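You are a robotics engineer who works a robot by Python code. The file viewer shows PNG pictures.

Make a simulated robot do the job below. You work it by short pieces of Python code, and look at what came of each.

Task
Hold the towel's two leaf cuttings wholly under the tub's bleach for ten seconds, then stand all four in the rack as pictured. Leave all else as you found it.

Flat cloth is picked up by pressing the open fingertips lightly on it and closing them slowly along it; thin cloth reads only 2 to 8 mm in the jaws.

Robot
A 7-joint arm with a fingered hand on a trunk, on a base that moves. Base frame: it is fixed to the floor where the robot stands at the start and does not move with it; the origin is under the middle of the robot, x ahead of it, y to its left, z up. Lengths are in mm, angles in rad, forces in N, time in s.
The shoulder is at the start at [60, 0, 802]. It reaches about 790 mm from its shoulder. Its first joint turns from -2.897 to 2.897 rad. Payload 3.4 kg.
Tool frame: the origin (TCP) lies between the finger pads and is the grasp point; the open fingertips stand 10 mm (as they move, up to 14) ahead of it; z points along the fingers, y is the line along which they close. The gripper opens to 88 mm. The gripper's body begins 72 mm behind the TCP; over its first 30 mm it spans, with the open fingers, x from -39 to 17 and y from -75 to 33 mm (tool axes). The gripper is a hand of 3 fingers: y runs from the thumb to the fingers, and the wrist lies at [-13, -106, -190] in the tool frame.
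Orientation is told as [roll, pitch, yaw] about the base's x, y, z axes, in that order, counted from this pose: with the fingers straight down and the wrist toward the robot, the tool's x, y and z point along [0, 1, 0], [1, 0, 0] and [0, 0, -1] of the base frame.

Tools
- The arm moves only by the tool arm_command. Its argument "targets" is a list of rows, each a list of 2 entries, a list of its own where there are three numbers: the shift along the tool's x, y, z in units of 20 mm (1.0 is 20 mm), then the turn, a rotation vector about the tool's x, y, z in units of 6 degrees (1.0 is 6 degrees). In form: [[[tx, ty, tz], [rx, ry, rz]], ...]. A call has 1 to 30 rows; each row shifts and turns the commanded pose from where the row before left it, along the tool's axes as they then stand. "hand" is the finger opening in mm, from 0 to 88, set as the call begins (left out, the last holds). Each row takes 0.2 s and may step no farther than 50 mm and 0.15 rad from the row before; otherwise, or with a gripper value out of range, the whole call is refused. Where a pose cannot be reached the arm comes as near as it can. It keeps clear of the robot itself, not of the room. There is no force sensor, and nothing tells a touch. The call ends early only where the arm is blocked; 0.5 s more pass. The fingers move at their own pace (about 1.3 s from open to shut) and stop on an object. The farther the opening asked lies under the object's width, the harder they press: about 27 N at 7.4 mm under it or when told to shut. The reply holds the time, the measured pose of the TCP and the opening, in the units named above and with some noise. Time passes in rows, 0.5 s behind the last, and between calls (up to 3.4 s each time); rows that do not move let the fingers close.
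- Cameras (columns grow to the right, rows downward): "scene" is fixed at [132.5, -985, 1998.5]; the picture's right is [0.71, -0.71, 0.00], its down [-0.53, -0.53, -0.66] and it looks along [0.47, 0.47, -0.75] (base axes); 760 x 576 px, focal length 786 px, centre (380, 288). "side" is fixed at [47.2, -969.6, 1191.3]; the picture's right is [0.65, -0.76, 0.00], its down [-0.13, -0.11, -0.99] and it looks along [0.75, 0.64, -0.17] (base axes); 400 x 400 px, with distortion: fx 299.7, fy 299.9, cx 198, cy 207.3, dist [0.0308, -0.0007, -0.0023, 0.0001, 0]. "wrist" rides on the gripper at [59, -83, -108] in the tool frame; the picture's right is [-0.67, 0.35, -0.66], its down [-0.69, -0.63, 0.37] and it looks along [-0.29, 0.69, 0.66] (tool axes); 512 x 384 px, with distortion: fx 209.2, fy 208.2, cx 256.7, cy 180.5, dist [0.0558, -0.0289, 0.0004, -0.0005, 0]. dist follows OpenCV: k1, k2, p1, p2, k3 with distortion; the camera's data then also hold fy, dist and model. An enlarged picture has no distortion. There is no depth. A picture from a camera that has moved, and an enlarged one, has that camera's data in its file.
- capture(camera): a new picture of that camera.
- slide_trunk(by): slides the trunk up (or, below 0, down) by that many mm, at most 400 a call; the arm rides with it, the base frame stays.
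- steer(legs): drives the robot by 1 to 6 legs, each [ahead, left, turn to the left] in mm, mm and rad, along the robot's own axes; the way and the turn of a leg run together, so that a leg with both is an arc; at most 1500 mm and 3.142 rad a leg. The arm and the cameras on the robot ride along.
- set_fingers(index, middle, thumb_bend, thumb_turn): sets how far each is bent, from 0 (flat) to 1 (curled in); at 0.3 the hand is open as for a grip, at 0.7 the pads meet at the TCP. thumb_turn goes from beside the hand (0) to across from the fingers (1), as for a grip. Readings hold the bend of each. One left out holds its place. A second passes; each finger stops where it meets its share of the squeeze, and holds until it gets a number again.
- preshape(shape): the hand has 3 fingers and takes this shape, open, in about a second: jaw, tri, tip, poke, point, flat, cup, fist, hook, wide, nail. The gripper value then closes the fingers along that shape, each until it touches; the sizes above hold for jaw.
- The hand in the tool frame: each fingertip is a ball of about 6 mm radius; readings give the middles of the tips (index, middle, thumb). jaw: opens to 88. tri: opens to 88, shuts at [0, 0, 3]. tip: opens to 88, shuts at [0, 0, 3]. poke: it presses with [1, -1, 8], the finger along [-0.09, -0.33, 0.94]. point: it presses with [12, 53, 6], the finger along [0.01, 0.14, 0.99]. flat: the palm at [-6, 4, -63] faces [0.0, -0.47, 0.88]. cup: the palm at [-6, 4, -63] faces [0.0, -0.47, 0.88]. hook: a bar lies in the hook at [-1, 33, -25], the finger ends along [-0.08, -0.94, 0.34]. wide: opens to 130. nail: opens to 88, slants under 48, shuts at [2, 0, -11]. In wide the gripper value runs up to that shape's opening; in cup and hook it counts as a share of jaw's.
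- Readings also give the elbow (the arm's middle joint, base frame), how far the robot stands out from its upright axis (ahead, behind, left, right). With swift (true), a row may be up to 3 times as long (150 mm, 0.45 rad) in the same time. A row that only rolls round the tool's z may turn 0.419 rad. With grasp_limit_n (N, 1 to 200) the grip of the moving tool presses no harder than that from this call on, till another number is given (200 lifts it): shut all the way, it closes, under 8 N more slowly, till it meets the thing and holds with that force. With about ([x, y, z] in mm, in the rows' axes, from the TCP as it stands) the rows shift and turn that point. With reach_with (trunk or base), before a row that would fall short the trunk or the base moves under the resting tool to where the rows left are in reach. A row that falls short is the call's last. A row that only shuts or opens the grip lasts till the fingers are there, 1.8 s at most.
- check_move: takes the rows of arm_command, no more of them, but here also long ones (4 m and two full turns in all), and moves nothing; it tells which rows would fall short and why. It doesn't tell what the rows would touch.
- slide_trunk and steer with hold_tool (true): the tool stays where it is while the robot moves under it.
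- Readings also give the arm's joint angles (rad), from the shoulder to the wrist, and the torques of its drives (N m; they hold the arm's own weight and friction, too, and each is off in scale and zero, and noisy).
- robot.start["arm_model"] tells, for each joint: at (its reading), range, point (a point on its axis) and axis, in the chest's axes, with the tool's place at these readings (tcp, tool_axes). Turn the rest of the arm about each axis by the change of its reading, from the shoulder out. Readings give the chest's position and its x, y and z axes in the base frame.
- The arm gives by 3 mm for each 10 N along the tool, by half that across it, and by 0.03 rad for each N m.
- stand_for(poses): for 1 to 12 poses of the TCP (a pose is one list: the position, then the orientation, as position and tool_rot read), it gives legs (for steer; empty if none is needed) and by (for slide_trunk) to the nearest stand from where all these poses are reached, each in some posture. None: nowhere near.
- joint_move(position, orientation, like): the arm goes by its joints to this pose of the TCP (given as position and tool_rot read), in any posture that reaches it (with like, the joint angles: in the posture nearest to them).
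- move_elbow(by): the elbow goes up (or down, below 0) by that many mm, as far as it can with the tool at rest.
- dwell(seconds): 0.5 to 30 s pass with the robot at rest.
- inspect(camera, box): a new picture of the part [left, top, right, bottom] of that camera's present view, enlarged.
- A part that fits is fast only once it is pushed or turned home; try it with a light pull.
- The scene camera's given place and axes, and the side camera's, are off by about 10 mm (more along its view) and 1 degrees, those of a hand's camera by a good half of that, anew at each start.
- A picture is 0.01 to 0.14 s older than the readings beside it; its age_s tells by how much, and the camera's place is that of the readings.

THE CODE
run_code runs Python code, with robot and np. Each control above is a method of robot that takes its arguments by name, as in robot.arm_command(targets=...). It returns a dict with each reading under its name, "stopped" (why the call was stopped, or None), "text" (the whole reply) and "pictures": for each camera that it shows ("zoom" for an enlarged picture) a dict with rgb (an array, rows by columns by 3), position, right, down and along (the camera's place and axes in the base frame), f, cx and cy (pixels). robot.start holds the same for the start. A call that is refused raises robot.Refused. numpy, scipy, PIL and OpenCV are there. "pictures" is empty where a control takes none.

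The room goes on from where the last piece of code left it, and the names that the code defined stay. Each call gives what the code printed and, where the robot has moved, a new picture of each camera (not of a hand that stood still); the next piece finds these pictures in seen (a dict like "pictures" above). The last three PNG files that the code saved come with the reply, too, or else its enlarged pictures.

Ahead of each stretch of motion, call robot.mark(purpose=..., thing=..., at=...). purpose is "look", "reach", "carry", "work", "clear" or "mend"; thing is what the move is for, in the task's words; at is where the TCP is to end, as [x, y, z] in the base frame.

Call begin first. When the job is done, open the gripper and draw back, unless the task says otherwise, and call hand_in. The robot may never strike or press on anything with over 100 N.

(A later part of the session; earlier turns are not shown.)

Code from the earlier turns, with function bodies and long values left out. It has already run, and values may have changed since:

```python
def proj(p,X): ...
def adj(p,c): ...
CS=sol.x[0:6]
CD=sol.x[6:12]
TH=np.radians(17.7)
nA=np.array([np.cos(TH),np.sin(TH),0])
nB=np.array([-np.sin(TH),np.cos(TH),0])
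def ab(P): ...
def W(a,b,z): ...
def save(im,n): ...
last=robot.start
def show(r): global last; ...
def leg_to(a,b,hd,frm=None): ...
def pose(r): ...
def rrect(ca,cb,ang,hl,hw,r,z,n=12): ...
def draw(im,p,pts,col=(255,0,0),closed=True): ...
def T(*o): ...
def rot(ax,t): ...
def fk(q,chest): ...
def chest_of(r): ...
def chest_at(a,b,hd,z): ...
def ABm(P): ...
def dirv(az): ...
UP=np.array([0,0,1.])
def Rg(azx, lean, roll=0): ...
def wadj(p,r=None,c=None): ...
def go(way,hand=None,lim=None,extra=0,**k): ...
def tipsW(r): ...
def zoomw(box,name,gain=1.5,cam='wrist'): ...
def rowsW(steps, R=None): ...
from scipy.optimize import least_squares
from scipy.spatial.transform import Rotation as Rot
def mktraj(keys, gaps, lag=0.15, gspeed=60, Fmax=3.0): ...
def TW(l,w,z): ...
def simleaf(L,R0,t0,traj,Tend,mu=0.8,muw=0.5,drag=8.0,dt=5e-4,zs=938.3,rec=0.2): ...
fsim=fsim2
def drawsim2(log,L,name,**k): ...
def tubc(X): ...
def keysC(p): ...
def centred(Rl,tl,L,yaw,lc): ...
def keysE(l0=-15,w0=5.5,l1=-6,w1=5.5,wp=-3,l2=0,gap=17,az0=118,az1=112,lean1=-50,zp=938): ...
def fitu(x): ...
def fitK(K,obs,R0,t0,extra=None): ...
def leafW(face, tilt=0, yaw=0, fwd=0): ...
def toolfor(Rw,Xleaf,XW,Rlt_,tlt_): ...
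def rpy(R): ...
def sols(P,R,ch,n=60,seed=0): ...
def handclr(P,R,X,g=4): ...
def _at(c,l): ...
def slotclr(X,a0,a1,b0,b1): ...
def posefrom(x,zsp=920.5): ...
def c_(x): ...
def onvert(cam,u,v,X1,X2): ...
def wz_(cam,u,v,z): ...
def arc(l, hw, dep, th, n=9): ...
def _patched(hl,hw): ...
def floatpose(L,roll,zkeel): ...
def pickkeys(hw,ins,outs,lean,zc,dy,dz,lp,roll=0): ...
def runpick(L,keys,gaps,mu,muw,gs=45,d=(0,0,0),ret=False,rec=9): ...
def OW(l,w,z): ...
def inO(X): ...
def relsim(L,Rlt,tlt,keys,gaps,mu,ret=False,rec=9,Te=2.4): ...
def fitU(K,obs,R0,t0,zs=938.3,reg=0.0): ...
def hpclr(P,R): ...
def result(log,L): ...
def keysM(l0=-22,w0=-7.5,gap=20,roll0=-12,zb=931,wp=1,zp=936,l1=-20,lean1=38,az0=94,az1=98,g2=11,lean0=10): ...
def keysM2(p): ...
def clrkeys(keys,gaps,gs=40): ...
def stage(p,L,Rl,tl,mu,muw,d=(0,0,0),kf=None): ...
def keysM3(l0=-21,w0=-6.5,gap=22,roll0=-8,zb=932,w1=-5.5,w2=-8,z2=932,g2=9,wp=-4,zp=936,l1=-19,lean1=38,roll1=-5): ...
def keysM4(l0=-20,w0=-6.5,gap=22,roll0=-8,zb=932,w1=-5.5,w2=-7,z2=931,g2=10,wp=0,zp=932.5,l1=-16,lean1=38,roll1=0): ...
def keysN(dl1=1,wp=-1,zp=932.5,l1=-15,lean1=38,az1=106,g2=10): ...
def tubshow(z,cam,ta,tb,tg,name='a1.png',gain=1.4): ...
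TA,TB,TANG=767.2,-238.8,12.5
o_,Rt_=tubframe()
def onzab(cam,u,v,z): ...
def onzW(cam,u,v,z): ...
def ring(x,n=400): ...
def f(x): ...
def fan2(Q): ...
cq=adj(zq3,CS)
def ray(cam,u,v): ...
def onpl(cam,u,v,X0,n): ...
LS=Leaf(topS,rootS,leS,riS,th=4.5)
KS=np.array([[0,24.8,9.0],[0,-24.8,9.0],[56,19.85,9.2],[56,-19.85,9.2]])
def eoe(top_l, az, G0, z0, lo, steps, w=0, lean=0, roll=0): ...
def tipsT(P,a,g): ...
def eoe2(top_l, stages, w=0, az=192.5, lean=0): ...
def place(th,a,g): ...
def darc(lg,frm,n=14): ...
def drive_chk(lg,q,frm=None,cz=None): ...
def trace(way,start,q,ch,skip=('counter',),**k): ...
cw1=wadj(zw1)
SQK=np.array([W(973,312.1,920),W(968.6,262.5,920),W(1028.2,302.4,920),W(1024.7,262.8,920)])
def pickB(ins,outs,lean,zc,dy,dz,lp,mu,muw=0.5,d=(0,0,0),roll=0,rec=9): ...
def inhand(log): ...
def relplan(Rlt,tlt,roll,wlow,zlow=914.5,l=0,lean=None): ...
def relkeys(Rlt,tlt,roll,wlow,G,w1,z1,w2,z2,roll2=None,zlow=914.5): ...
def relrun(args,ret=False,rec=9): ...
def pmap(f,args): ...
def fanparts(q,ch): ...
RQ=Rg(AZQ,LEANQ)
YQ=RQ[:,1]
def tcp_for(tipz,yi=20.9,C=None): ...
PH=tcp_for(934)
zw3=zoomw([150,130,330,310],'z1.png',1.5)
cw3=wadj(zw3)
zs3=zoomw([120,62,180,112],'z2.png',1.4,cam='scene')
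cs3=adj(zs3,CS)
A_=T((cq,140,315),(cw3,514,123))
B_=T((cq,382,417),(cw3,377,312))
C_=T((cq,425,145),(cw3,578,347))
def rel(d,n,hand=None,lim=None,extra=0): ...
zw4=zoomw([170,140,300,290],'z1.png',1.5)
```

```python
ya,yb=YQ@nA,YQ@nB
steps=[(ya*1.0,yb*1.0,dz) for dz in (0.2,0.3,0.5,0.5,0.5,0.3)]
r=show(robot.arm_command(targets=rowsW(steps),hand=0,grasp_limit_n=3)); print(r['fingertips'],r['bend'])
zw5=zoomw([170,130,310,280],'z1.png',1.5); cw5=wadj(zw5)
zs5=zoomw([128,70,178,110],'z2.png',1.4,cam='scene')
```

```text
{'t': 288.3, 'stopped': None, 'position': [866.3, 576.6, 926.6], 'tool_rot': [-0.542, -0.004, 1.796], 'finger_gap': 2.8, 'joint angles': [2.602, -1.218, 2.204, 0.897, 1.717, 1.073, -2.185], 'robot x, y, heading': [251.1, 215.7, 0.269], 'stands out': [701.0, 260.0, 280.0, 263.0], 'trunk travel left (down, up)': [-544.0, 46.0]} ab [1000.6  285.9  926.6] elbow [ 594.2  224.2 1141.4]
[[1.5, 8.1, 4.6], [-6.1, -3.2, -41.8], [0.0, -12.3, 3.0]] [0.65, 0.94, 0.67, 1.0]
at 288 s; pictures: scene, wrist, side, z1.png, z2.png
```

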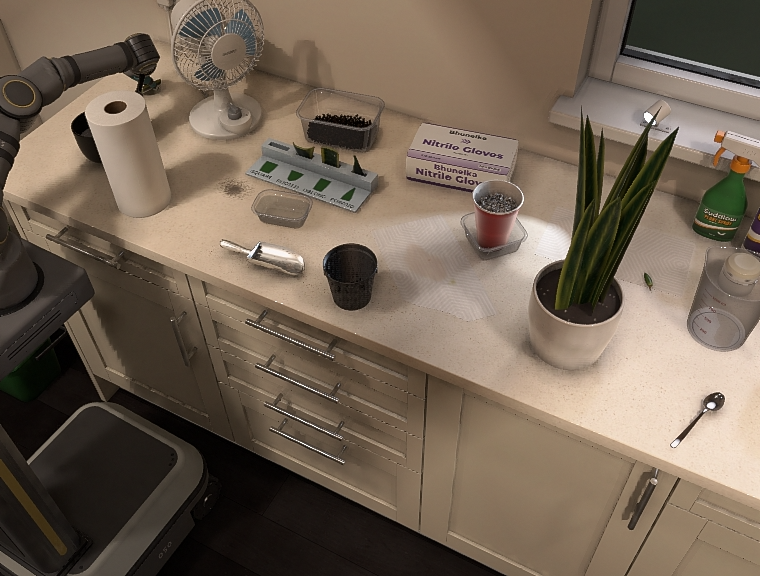

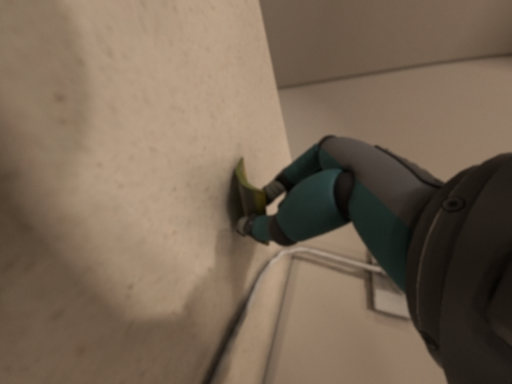

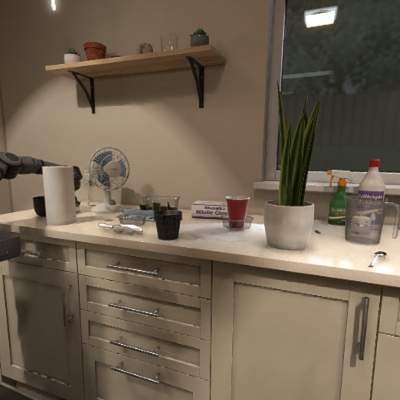

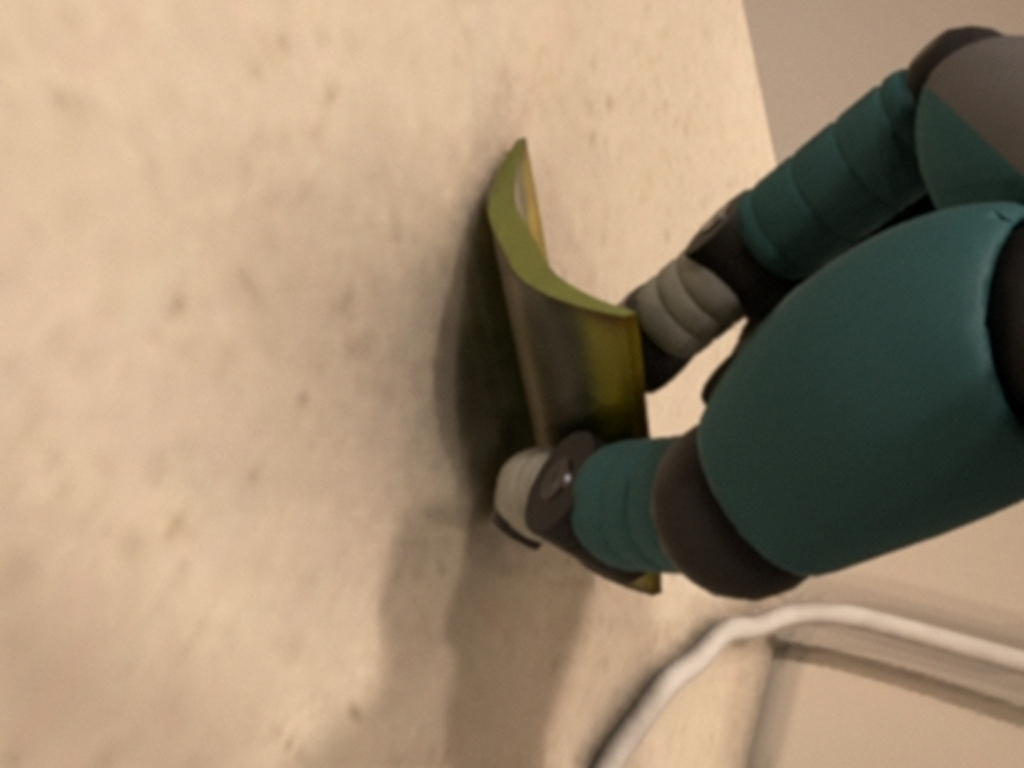

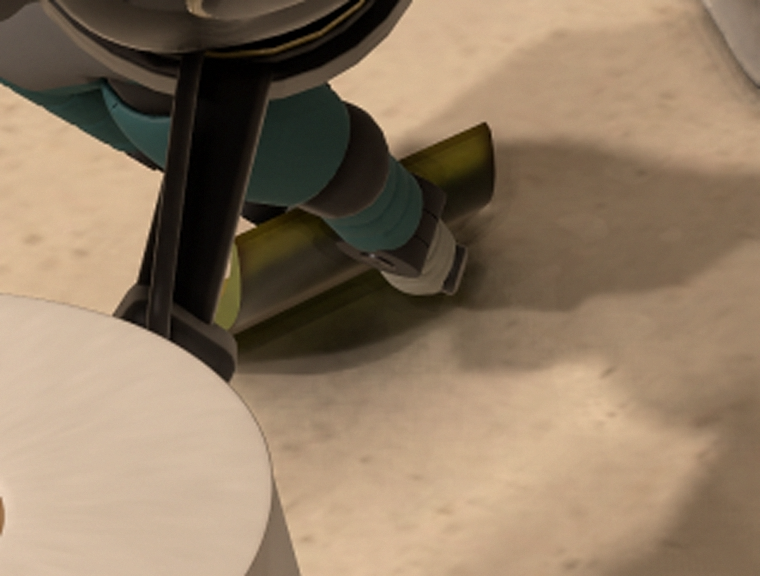

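```python
robot.mark(purpose='carry',thing='square leaf cutting to the bleach tub',at=[float(x) for x in TW(0,-3,935)])
r=show(robot.arm_command(targets=rowsW([(0,0,2),(0,0,3),(0,0,5),(-1,1,7),(-2,1,8)]))); print(r['fingertips'],r['bend'])
zw6=zoomw([170,130,310,280],'z1.png',1.5); cw6=wadj(zw6)
zs6=zoomw([124,60,174,100],'z2.png',1.4,cam='scene'); cs6=adj(zs6,CS)
```

```text
{'t': 289.9, 'stopped': None, 'position': [862.3, 577.8, 948.6], 'tool_rot': [-0.54, 0.0, 1.797], 'finger_gap': 1.7, 'joint angles': [2.585, -1.176, 2.178, 0.908, 1.691, 1.101, -2.15], 'robot x, y, heading': [251.0, 215.7, 0.269], 'stands out': [698.0, 260.0, 280.0, 263.0], 'trunk travel left (down, up)': [-544.0, 46.0]} ab [997.2 288.3 948.6] elbow [ 594.   226.1 1151.7]
[[1.3, 5.3, 3.6], [-6.7, -2.9, -45.1], [-0.2, -8.1, 2.0]] [0.69, 0.97, 0.68, 1.0]
at 290 s; pictures: scene, wrist, side, z1.png, z2.png
```

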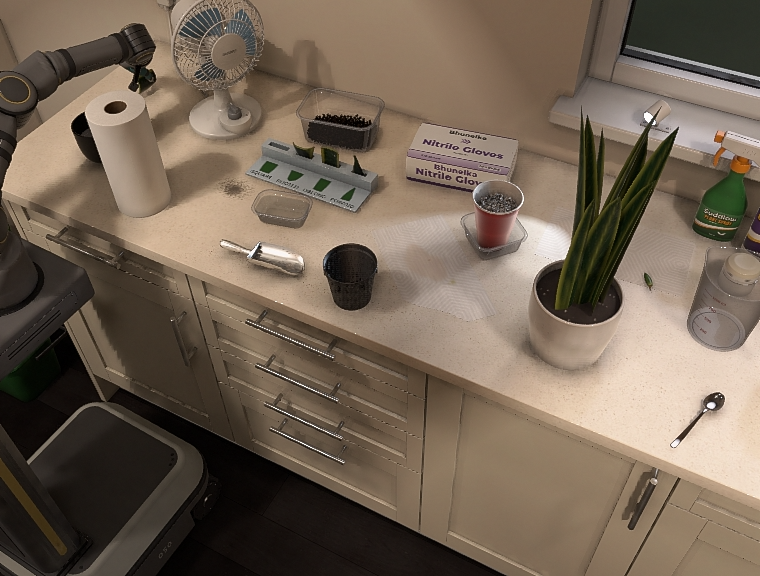

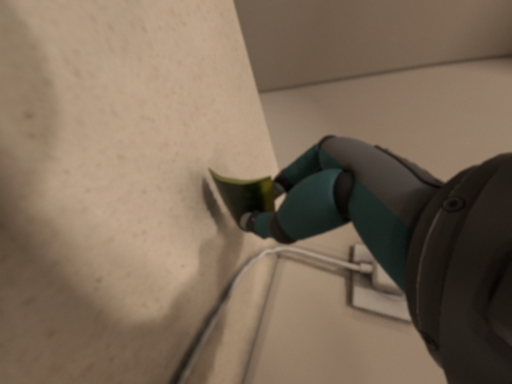

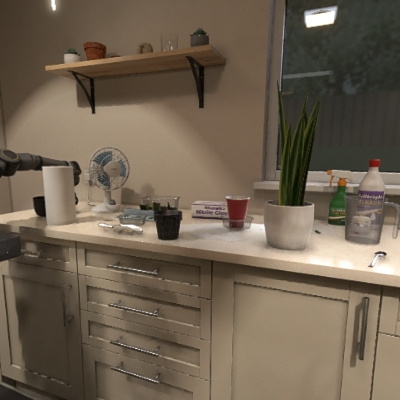

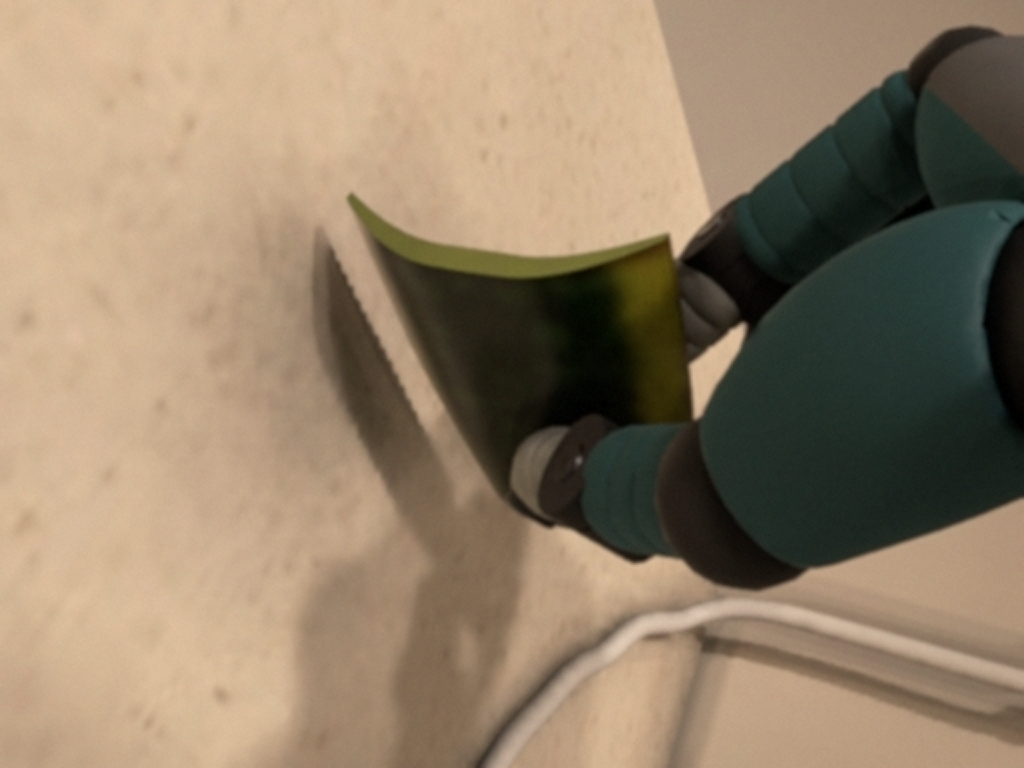

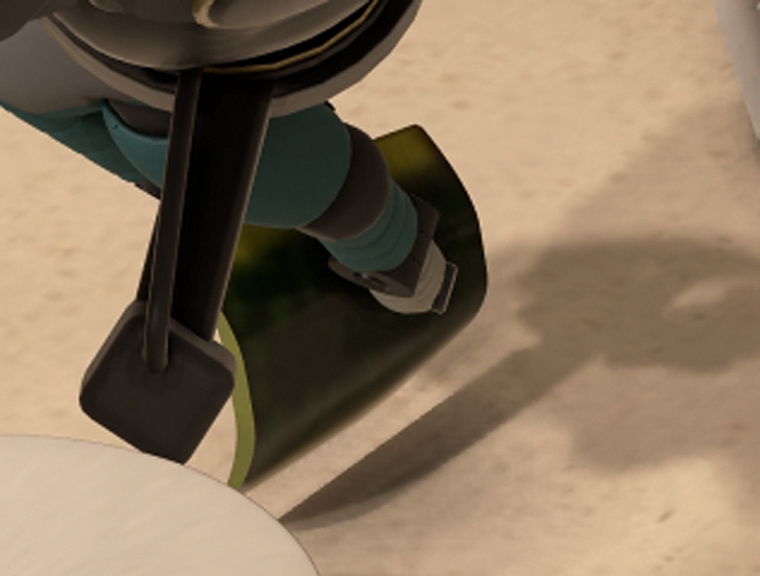

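```python
obs=[(0,cw6,351,195,1),(1,cw6,668,235,1),(3,cs6,417,125,0.6)]
R0_=np.c_[dirv(-4.7),dirv(85.3),UP]; R0_=rot(dirv(-4.7),np.radians(-70))@R0_
P,R=pose(last); t0_=P-R0_@np.array([28,-10,3])
def fitP(K,obs,R0,t0,pin=None,L=None,extra=None):
    def f(x):
        R_=Rot.from_rotvec(x[:3]).as_matrix()@R0; t_=t0+x[3:]; res=[]
        for i,cam,u,v,wt in obs:
            X=R_@K[i]+t_; pr=proj(cam,X); sc=np.linalg.norm(X-np.array(cam['position']))/cam['f']
            res+=[(pr[0]-u)*sc*wt,(pr[1]-v)*sc*wt]
        if pin is not None:
            pl=R_.T@(pin-t_); d,i=L.tree.query(pl); res.append((pl[2]-L.D[i][2])*0.7)
        return np.r_[res,x[:3]*0.5]
    o=least_squares(f,np.zeros(6),diff_step=1e-3); return Rot.from_rotvec(o.x[:3]).as_matrix()@R0,t0+o.x[3:],np.round(o.fun,1)
tw=tipsW(last); pin=(tw[0]+tw[2])/2
Rw,tw_,res=fitP(KS,obs,R0_,t0_,pin,LS); print(res,ABm(KS@Rw.T+tw_).round(1),'pinch',(Rw.T@(pin-tw_)).round(1))
Rlt,tlt=R.T@Rw,R.T@(tw_-P); print(Rlt.round(2),tlt.round(1))
q1=np.array(last['joint angles']); ch=chest_of(last); CZ=last['chest position'][2]
way=[(W(940,300,1045),RQ),(W(850,285,1150),Rg(160,-30)),(W(800,250,1195),Rg(140,-30))]
q2=trace(way,pose(last),q1,ch,v=32)
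for sa,sb in [(280,-250),(260,-230),(270,-290)]:
    lg=leg_to(sa,sb,-2); c2=chest_at(sa,sb,-2,CZ); print((sa,sb),np.round(lg,2),drive_chk(lg,q2))
    s0=fk(q2,c2)[:2]; sk=('counter','tub','rack','soil')
    pr=(TW(0,-2,944),Rg(102.5,-30,-10)); q3=trace([(TW(0,-2,1000),Rg(104,-30,-10)),pr],s0,q2,c2,skip=sk)
    for az,ro in ((12.5,-9),(192.5,9)):
        pe=(TW(0,0,930),Rg(az,0,ro)); q4=trace([(TW(0,8,975),Rg(102.5,-25,-10)),(TW(0,0,970),Rg(az,0,0)),pe],pr,q3,c2,skip=sk)
        q5=trace([(TW(0,0,1010),Rg(az,0,0)),(W(927,-128,1010),Rg(90,0)),(W(927,-128,958),Rg(90,0))],pe,q4,c2,skip=sk)
```

```text
[-0.3 -0.2  0.   0.   0.3 -0.4 -0.1 -0.1  0.   0. ] [[ 962.4  297.7  920.6]
 [ 965.6  294.7  970. ]
 [1018.4  293.7  921.6]
 [1021.   291.2  961.1]] pinch [34.5 -3.5  2.2]
[[-0.8  0.6 -0. ]
 [ 0.   0.1  1. ]
 [ 0.6  0.8 -0.1]] [ 30.8  -3.8 -14. ]
12 rows (29, 'fan', 13) err 0.1 margin 0.31 [1.37, -0.67, 1.13, 1.69, 1.05, 1.06, -1.4] elbow [371.0, 282.0, 1286.0]
(280, -250) [ -10.5 -379.8    0. ] (72, 'roll', 22)
9 rows (32, 'scoop', 22) err 0.1 margin 0.22 [1.54, -0.97, 1.64, 2.34, 2.16, 0.35, -1.84] elbow [375.0, -37.0, 1218.0]
17 rows (43, 'scoop', 22) err 0.1 margin 0.02 [2.04, -0.71, 2.25, 1.79, 2.81, -0.95, -1.29] elbow [454.0, -103.0, 1256.0]
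16 rows (62, 'roll', 13) err 349.8 margin 0.02 [2.65, -0.61, 2.55, 1.38, 2.84, -0.58, -2.87] elbow [504.0, -195.0, 1270.0]
18 rows (43, 'scoop', 22) err 0.1 margin 0.2 [2.53, -0.89, 2.1, 1.52, 1.13, 1.58, -2.45] elbow [535.0, -161.0, 1223.0]
20 rows (59, 'roll', 7) err 0.1 margin 0.19 [2.19, -1.17, 1.82, 1.28, 1.35, 0.85, -0.39] elbow [515.0, -80.0, 1166.0]
(260, -230) [ -31.2 -360.6    0. ] (71, 'roll', 22)
9 rows (32, 'scoop', 22) err 0.1 margin 0.29 [1.68, -0.93, 1.69, 2.28, 2.22, 0.37, -1.96] elbow [384.0, -28.0, 1224.0]
17 rows (43, 'scoop', 22) err 0.1 margin 0.02 [2.15, -0.73, 2.29, 1.73, 2.8, -0.93, -1.33] elbow [452.0, -92.0, 1251.0]
16 rows (62, 'roll', 13) err 388.4 margin 0.02 [2.72, -0.65, 2.55, 1.29, 2.84, -0.64, -2.93] elbow [494.0, -183.0, 1263.0]
18 rows (43, 'scoop', 22) err 0.1 margin 0.13 [2.64, -0.95, 2.13, 1.38, 1.14, 1.62, -2.43] elbow [532.0, -159.0, 1209.0]
20 rows (59, 'roll', 7) err 0.1 margin 0.1 [2.31, -1.19, 1.86, 1.17, 1.33, 0.87, -0.39] elbow [515.0, -80.0, 1162.0]
(270, -290) [ -19.  -420.2    0. ] (72, 'roll', 22)
9 rows (32, 'scoop', 22) err 0.1 margin 0.31 [1.49, -1.0, 1.68, 2.26, 1.92, 0.27, -1.51] elbow [354.0, -71.0, 1211.0]
17 rows (43, 'scoop', 22) err 0.1 margin 0.02 [1.75, -1.45, 1.58, 1.67, 0.71, 1.18, 1.2] elbow [420.0, -48.0, 1105.0]
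16 rows (56, 'roll', 10) err 0.1 margin 0.07 [2.27, -1.07, 2.08, 1.13, 0.97, 0.74, -0.14] elbow [511.0, -138.0, 1184.0]
18 rows (43, 'scoop', 22) err 0.1 margin 0.27 [2.45, -0.93, 2.07, 1.47, 1.19, 1.58, -2.37] elbow [522.0, -183.0, 1215.0]
20 rows (62, 'scoop', 23) err 0.1 margin 0.21 [2.2, -1.25, 1.78, 1.13, 1.33, 0.89, -0.23] elbow [509.0, -116.0, 1148.0]
at 290 s; pictures: none, as the robot has not moved
```

```python
r=go(way,v=30)
q1=np.array(last['joint angles']); lg=leg_to(280,-282,-2); print(lg,drive_chk(lg,q1))
zw7=zoomw([170,130,310,280],'z1.png',1.5); cw7=wadj(zw7)
```

```text
{'t': 293.7, 'stopped': None, 'position': [686.2, 481.9, 1197.7], 'tool_rot': [-0.528, -0.002, 1.185], 'finger_gap': 1.8, 'joint angles': [1.396, -0.684, 1.133, 1.674, 1.08, 1.079, -1.407], 'robot x, y, heading': [251.0, 215.7, 0.269], 'stands out': [515.0, 260.0, 280.0, 263.0], 'trunk travel left (down, up)': [-544.0, 46.0]} ab [ 800.2  250.5 1197.7] elbow [ 372.9  285.4 1280.8]
miss [0.2 0.5 2.7] [ 0.  -0.3  0.2] tips [[1.7, 5.2, 3.6], [-6.7, -2.9, -45.1], [0.9, -7.1, 1.9]] [0.69, 0.97, 0.68, 1.0]
[-9.300125712941085, -411.81330715652325, 0.005016692563109881] (75, 'roll', 22)
at 294 s; pictures: scene, wrist, side, z1.png
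```

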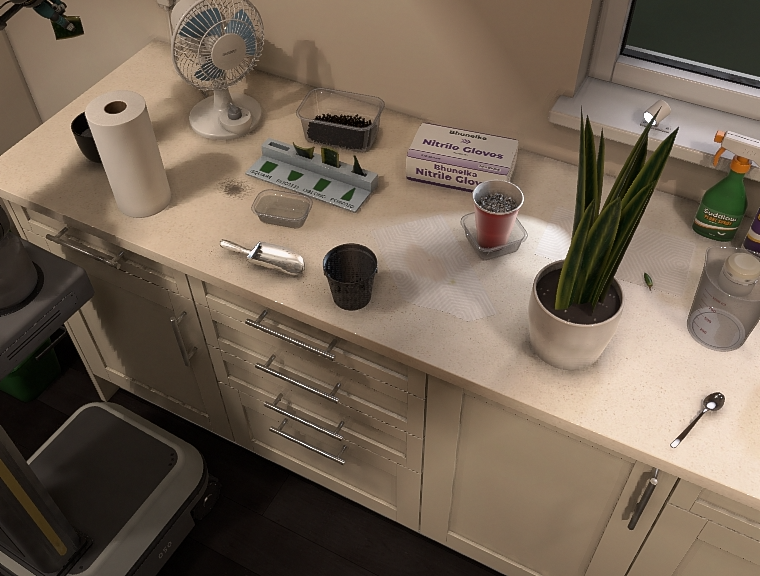

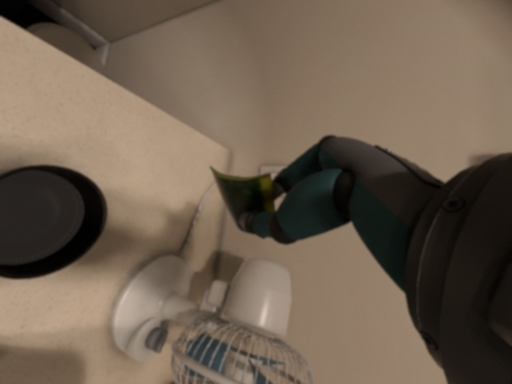

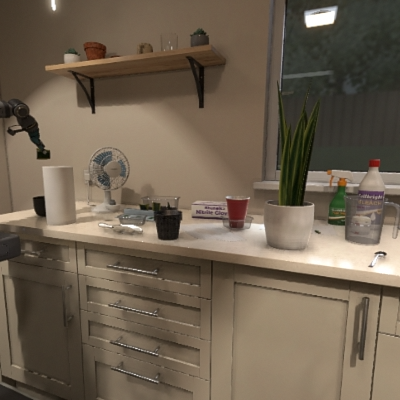

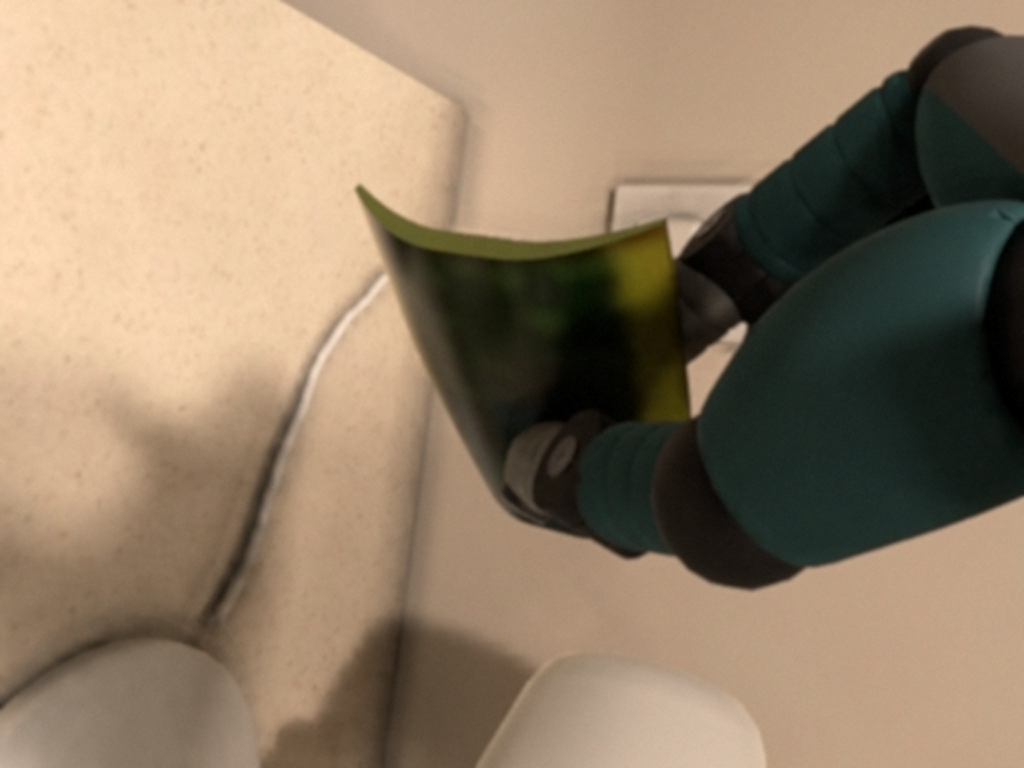

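```python
r=show(robot.steer(legs=[[float(x) for x in lg]])); print(r['text'][:200] if r['stopped'] else '',r['fingertips'])
x,y,h=last['robot x, y, heading']; print(ab(np.array([x,y,0])),np.degrees(h-TH))
zw8=zoomw([170,130,310,280],'z1.png',1.5); cw8=wadj(zw8)
P,R=pose(last); us=proj(adj(seen['scene'],CS),P); ud=proj(adj(seen['side'],CD),P); print(us,ud)
zs8=zoomw([int(us[0]-28),int(us[1]-20),int(us[0]+28),int(us[1]+24)],'z2.png',1.6,cam='scene'); cs8=adj(zs8,CS)
zd8=zoomw([int(ud[0]-16),int(ud[1]-16),int(ud[0]+16),int(ud[1]+16)],'z3.png',1.6,cam='side'); cd8=adj(zd8,CD)
X=(KS@Rlt.T+tlt)@R.T+P
for c in (cw8,cs8,cd8): print([proj(c,x).round().tolist() for x in X])
```

```text
{'t': 296.5, 'stopped': None, 'position': [785.9, 87.3, 1198.5], 'tool_rot': [-0.527, -0.004, 1.188], 'finger_gap': 1.8, 'joint angles': [1.395, -0.684, 1.131, 1.677, 1.08, 1.077, -1.408], 'robot x, y, heading': [349.9, -176.8, 0.271], 'stands out': [515.0, 260.0, 270.0, 255.0], 'trunk travel left (down, up)': [-544.0, 46.0]} ab [ 775.2 -155.8 1198.5] elbow [ 347.1 -120.4 1283.6]
 [[1.7, 5.2, 3.6], [-6.7, -2.9, -45.1], [0.9, -7.1, 1.9]]
[ 279.6 -274.8    0. ] -2.172843751954689
[230.6  83.7] [114.4 153. ]
[[363.0, 198.0], [686.0, 240.0], [487.0, 457.0], [701.0, 509.0]]
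[[155.0, 475.0], [128.0, 172.0], [545.0, 378.0], [532.0, 137.0]]
[[181.0, 594.0], [199.0, 283.0], [530.0, 593.0], [545.0, 350.0]]
at 296 s; pictures: scene, wrist, side, z1.png, z2.png, z3.png
```

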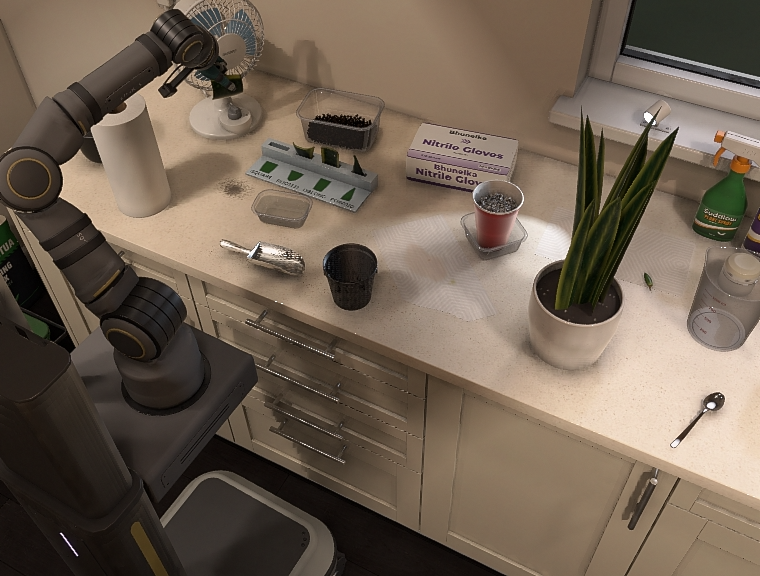

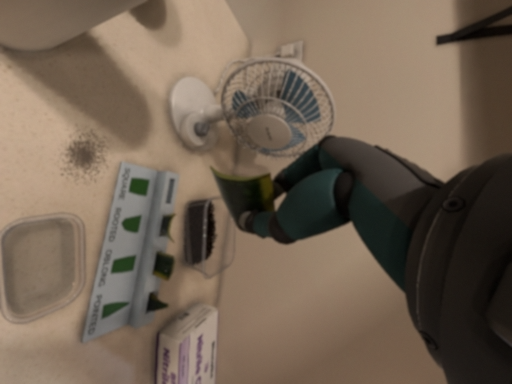

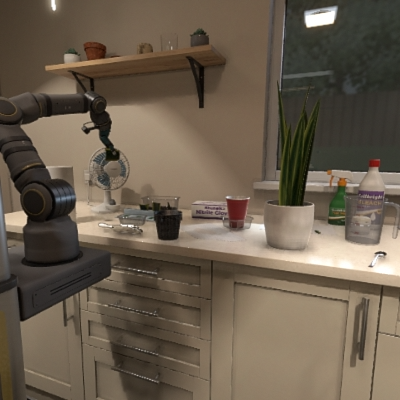

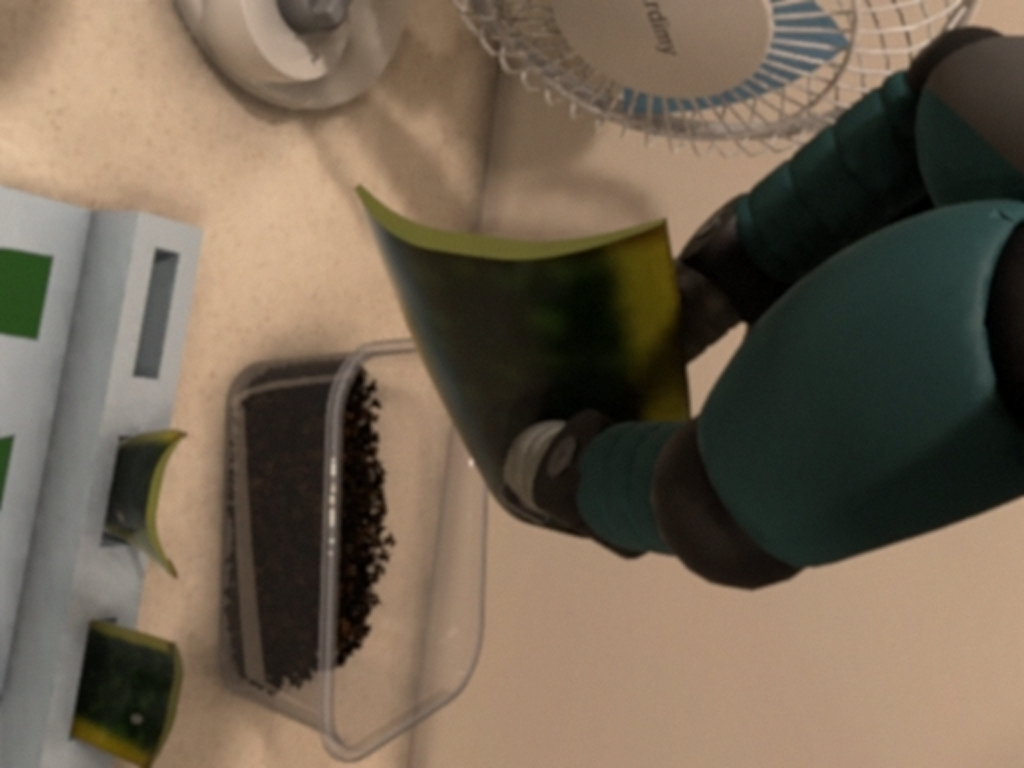

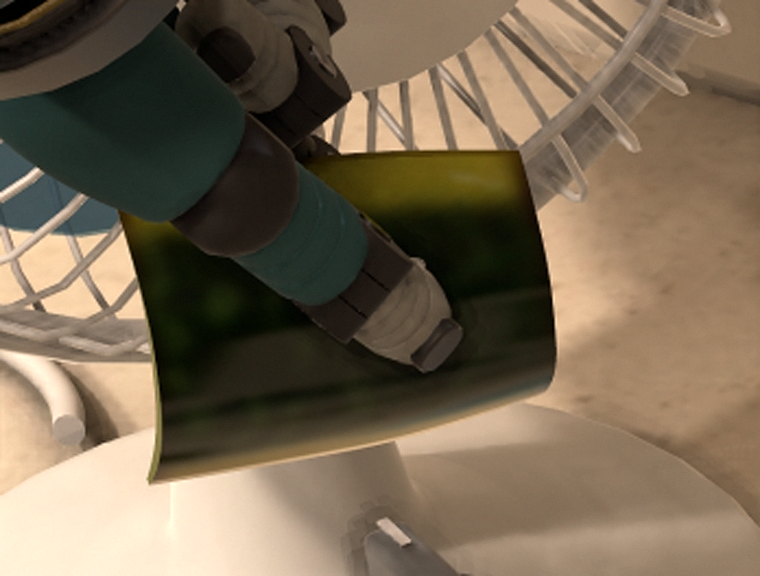

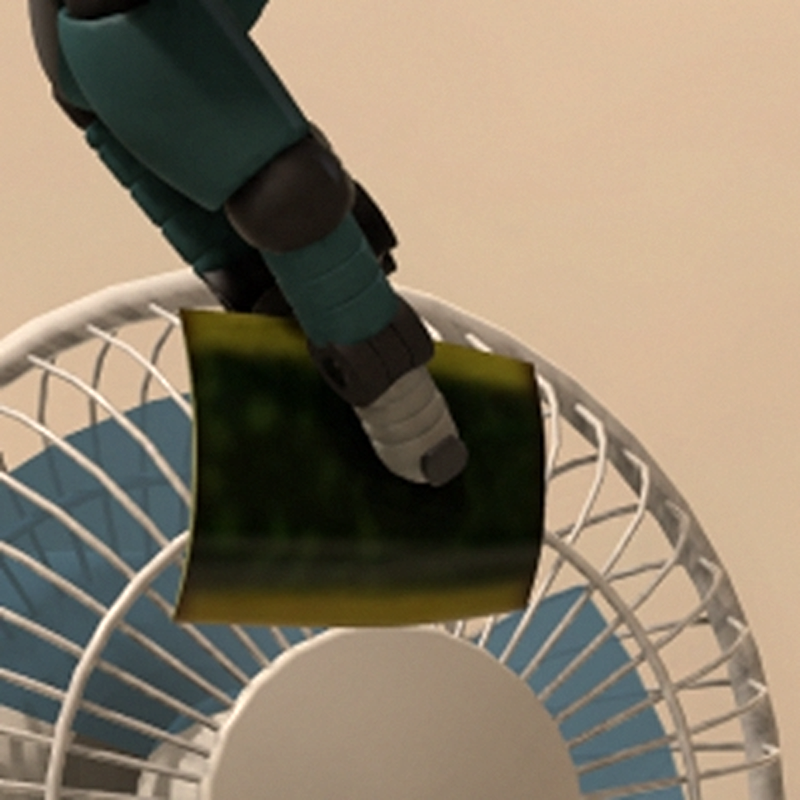

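```python
tw=tipsW(last); print([proj(c,tw[2]).round() for c in (cw8,cs8,cd8)])
def fitO(K,obs,R0,t0,cams,wo=0.25,pin=None,L=None):
    # cams: fixed cameras that get a free 2D offset (weakly held)
    def f(x):
        R_=Rot.from_rotvec(x[:3]).as_matrix()@R0; t_=t0+x[3:6]; res=[]
        for i,cam,u,v,wt in obs:
            X=R_@K[i]+t_ if np.isscalar(i) else i; pr=proj(cam,X); sc=np.linalg.norm(X-np.array(cam['position']))/cam['f']
            k=[j for j,c in enumerate(cams) if c is cam]; of=x[6+2*k[0]:8+2*k[0]] if k else np.zeros(2)
            res+=[((pr[0]-u)*sc+of[0])*wt,((pr[1]-v)*sc+of[1])*wt]
        if pin is not None:
            pl=R_.T@(pin-t_); d,i=L.tree.query(pl); res.append((pl[2]-L.D[i][2])*0.5)
        return np.r_[res,x[6:]*wo]
    o=least_squares(f,np.zeros(6+2*len(cams)),diff_step=1e-3); print('res',np.round(o.fun,1),'off',o.x[6:].round(1))
    return Rot.from_rotvec(o.x[:3]).as_matrix()@R0,t0+o.x[3:6]
obs=[(0,cw8,358,187,1),(1,cw8,665,220,1),(0,cs8,150,484,1),(3,cs8,521,151,1),(0,cd8,177,620,1),(1,cd8,181,311,1),(2,cd8,528,608,1),(3,cd8,532,365,1),(tw[2],cs8,423,333,.7),(tw[2],cd8,428,452,.7)]
pin=(tw[0]+tw[2])/2
Rw,tw_=fitO(KS,obs,R@Rlt,P+R@tlt,[cs8,cd8],0.15,pin,LS)
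Rlt,tlt=R.T@Rw,R.T@(tw_-P); print(Rlt.round(2),tlt.round(1),'pinch',(Rw.T@(pin-tw_)).round(1),ABm(KS@Rw.T+tw_).round(1))
for roll in (-8,-12,-15):
    Pp,a,X=relplan(Rlt,tlt,roll,-22); S=fsim(16,16); C=Pp+S[:,:3]@(Rt_.T@Rg(*a)).T
    print(roll,Pp.round(1),np.round(a,1),'leaf w',X[:,1].min().round(),X[:,1].max().round(),'z',X[:,2].max().round(),'clr',(tubc(C)-S[:,3]).min().round(1),(Rt_.T@Rg(*a)@Rlt)[:,0].round(2))
```

```text
[array([552., 457.]), array([405., 311.]), array([420., 436.])]
res [ 0.1 -0.8  0.3 -0.1  0.6  0.7  0.   0.1 -0.1  0.3  0.3 -0.1 -0.4 -0.3  0.3 -0.3 -0.9 -1.1 -0.2  0.4  0.1  0.2  0.2  0.1  0.5] off [1.4 1.5 1.  3.2]
[[-0.8  0.5 -0.1]
 [-0.   0.1  1. ]
 [ 0.5  0.8 -0.1]] [ 34.   -2.8 -13.6] pinch [36.3 -3.6  2.6] [[ 752.3 -125.3 1169.5]
 [ 750.4 -130.7 1218.7]
 [ 795.1 -161.7 1172.1]
 [ 793.6 -166.  1211.5]]
-8 [ -7.8  -9.6 943.7] [102.5 -32.6  -8. ] leaf w -22.0 -8.0 z 963.0 clr 2.7 [-1.  0. -0.]
-12 [ -7.8  -7.6 942.8] [102.5 -32.6 -12. ] leaf w -22.0 -6.0 z 962.0 clr 4.7 [-1.  0. -0.]
-15 [ -7.8  -6.2 942. ] [102.5 -32.6 -15. ] leaf w -22.0 -4.0 z 961.0 clr 5.0 [-1.  0. -0.]
at 296 s; pictures: none, as the robot has not moved
```

```python
def relrun2(j,ret=False,rec=9):
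    (roll,wlow,zlow,G,w1,z1,w2,z2),mu,d=j
    P,a,X=relplan(Rlt,tlt,roll,wlow,zlow,l=-9); P=P+d
    keys=[(0,P,a),(0.4,P,a),(0.8,P+[0,w1,z1],a),(1.5,P+[0,w2,z2],a),(2.0,np.r_[P[0],P[1]+w2,max(970,P[2]+z2+8)],a)]; gaps=[(0,3.2),(0.1,G)]
    R=Rt_.T@Rg(*a); tr=mktraj(keys,gaps,gspeed=65)
    log,tf=simleaf(LS,R@Rlt,P+R@tlt,tr,3.0,mu=mu,muw=0.4,rec=rec)
    if ret: return log
    e=log[-1]; tr=mktraj(keys,gaps,gspeed=65); st_={}; m=99
    for t_ in np.arange(0,2.4,0.04):
        C,rad=tr(t_,st_); m=min(m,(tubc(C)-rad).min())
    return round(float(e[1][2,2]),2),round(float(np.degrees(np.arctan2(e[1][1,0],-e[1][0,0])))),np.round(e[1]@LS.c+e[2],0).tolist(),round(float(m),1),round(float(tf),2)
prms=[(-12,-22,915.5,16,3,0,18,14),(-15,-22,915.5,16,3,0,16,16),(-15,-22,915.5,20,3,0,14,16),(-20,-22,915.5,16,2,2,11,16)]
jobs=[(p_,mu,np.array(d)) for p_ in prms for mu,d in ((0.5,(0,0,0)),(1.0,(0,2,2)),(0.8,(0,-2,-1)))]
res=pmap(relrun2,jobs)
for j,r_ in zip(jobs,res): print(j,r_)
drawsim2(relrun2(jobs[3],True,0.2),LS,'a1.png',s=2.0)
```

```text
((-12, -22, 915.5, 16, 3, 0, 18, 14), 0.5, array([0, 0, 0])) (1.0, -6, [-7.0, -2.0, 935.0], 4.4, 0.09)
((-12, -22, 915.5, 16, 3, 0, 18, 14), 1.0, array([0, 2, 2])) (1.0, -6, [-6.0, -3.0, 935.0], 3.6, 0.09)
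((-12, -22, 915.5, 16, 3, 0, 18, 14), 0.8, array([ 0, -2, -1])) (1.0, -7, [-5.0, -3.0, 935.0], 2.7, 0.05)
((-15, -22, 915.5, 16, 3, 0, 16, 16), 0.5, array([0, 0, 0])) (1.0, -6, [-7.0, -2.0, 935.0], 2.4, 0.1)
((-15, -22, 915.5, 16, 3, 0, 16, 16), 1.0, array([0, 2, 2])) (1.0, -6, [-5.0, -3.0, 935.0], 2.1, 0.08)
((-15, -22, 915.5, 16, 3, 0, 16, 16), 0.8, array([ 0, -2, -1])) (1.0, -8, [-4.0, -3.0, 935.0], 3.3, 0.05)
((-15, -22, 915.5, 20, 3, 0, 14, 16), 0.5, array([0, 0, 0])) (1.0, -6, [-7.0, -3.0, 935.0], 0.9, 0.1)
((-15, -22, 915.5, 20, 3, 0, 14, 16), 1.0, array([0, 2, 2])) (1.0, -6, [-6.0, -3.0, 935.0], 0.4, 0.08)
((-15, -22, 915.5, 20, 3, 0, 14, 16), 0.8, array([ 0, -2, -1])) (1.0, -7, [-5.0, -3.0, 935.0], 2.0, 0.06)
((-20, -22, 915.5, 16, 2, 2, 11, 16), 0.5, array([0, 0, 0])) (1.0, -8, [-5.0, -2.0, 935.0], 0.2, 0.12)
((-20, -22, 915.5, 16, 2, 2, 11, 16), 1.0, array([0, 2, 2])) (1.0, -6, [-4.0, -3.0, 935.0], -0.3, 0.1)
((-20, -22, 915.5, 16, 2, 2, 11, 16), 0.8, array([ 0, -2, -1])) (1.0, -10, [-3.0, -2.0, 935.0], 1.2, 0.05)
at 296 s; pictures: a1.png
```

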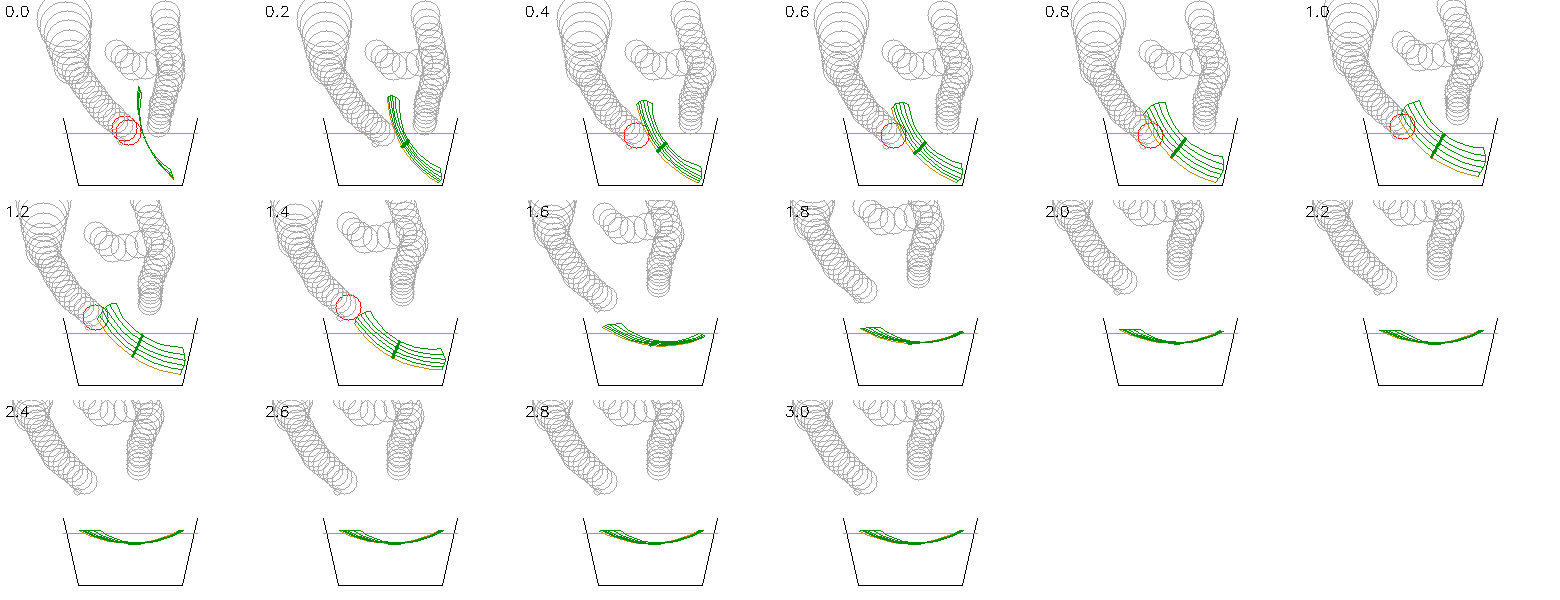

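```python
Pp,aR,X=relplan(Rlt,tlt,-12,-21,915.5,l=-11); print(Pp,aR)
RR=Rg(*aR); PRh=TW(Pp[0],Pp[1]+2,Pp[2]+38)
q1=np.array(last['joint angles']); sk=('counter','tub','rack','soil')
way=[(TW(Pp[0]+10,Pp[1],1060),Rg(108,-32,-9)),(PRh,RR)]
q2=trace(way,pose(last),q1,chest_of(last),skip=sk,v=32); q3=trace([(TW(*Pp),RR)],(PRh,RR),q2,chest_of(last),skip=sk)
robot.mark(purpose='carry',thing='square leaf cutting into the bleach tub',at=[float(x) for x in TW(*Pp)])
r=go(way,v=32)
zw9=zoomw([110,90,310,300],'z1.png',1.5); cw9=wadj(zw9)
zs9=zoomw([245,168,320,236],'z2.png',1.3,cam='scene'); cs9=adj(zs9,CS)
zd9=zoomw([112,195,152,235],'z3.png',1.4,cam='side'); cd9=adj(zd9,CD)
P,R=pose(last); XL=(KS@Rlt.T+tlt)@R.T+P
for z_,c,nm in ((zw9,cw9,'z1.png'),(zs9,cs9,'z2.png'),(zd9,cd9,'z3.png')):
    im=np.clip(z_['rgb']*1.4,0,255).astype('u1').copy(); draw(im,c,rrect(TA,TB,TANG,58.3,38.3,24,945.3)); draw(im,c,XL[[0,1,3,2]],(0,255,255)); save(im,nm)
```

```text
[-18.8  -6.6 943.8] (102.5, np.float64(-32.56048008350051), -12)
9 rows (63, 'scoop', 19) err 0.1 margin 0.26 [1.46, -0.95, 1.55, 2.3, 1.9, 0.28, -1.62] elbow [356.0, -65.0, 1224.0]
3 rows (24, 'scoop', 19) err 0.0 margin 0.25 [1.52, -1.13, 1.64, 2.31, 2.16, 0.38, -1.71] elbow [369.0, -41.0, 1181.0]
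{'t': 298.8, 'stopped': None, 'position': [816.9, -6.3, 982.7], 'tool_rot': [-0.569, -0.213, 0.529], 'finger_gap': 1.8, 'joint angles': [1.459, -0.962, 1.541, 2.306, 1.918, 0.297, -1.628], 'robot x, y, heading': [349.8, -176.6, 0.271], 'stands out': [521.0, 260.0, 293.0, 255.0], 'trunk travel left (down, up)': [-544.0, 46.0]} ab [ 776.3 -254.4  982.7] elbow [ 357.5  -61.8 1221.8]
miss [0.5 1.8 0.9] [ 0.1 -0.2  0.1] tips [[1.7, 5.2, 3.6], [-6.7, -2.9, -45.1], [0.9, -7.1, 1.9]] [0.69, 0.97, 0.68, 1.0]
at 299 s; pictures: scene, wrist, side, z1.png, z2.png, z3.png
```

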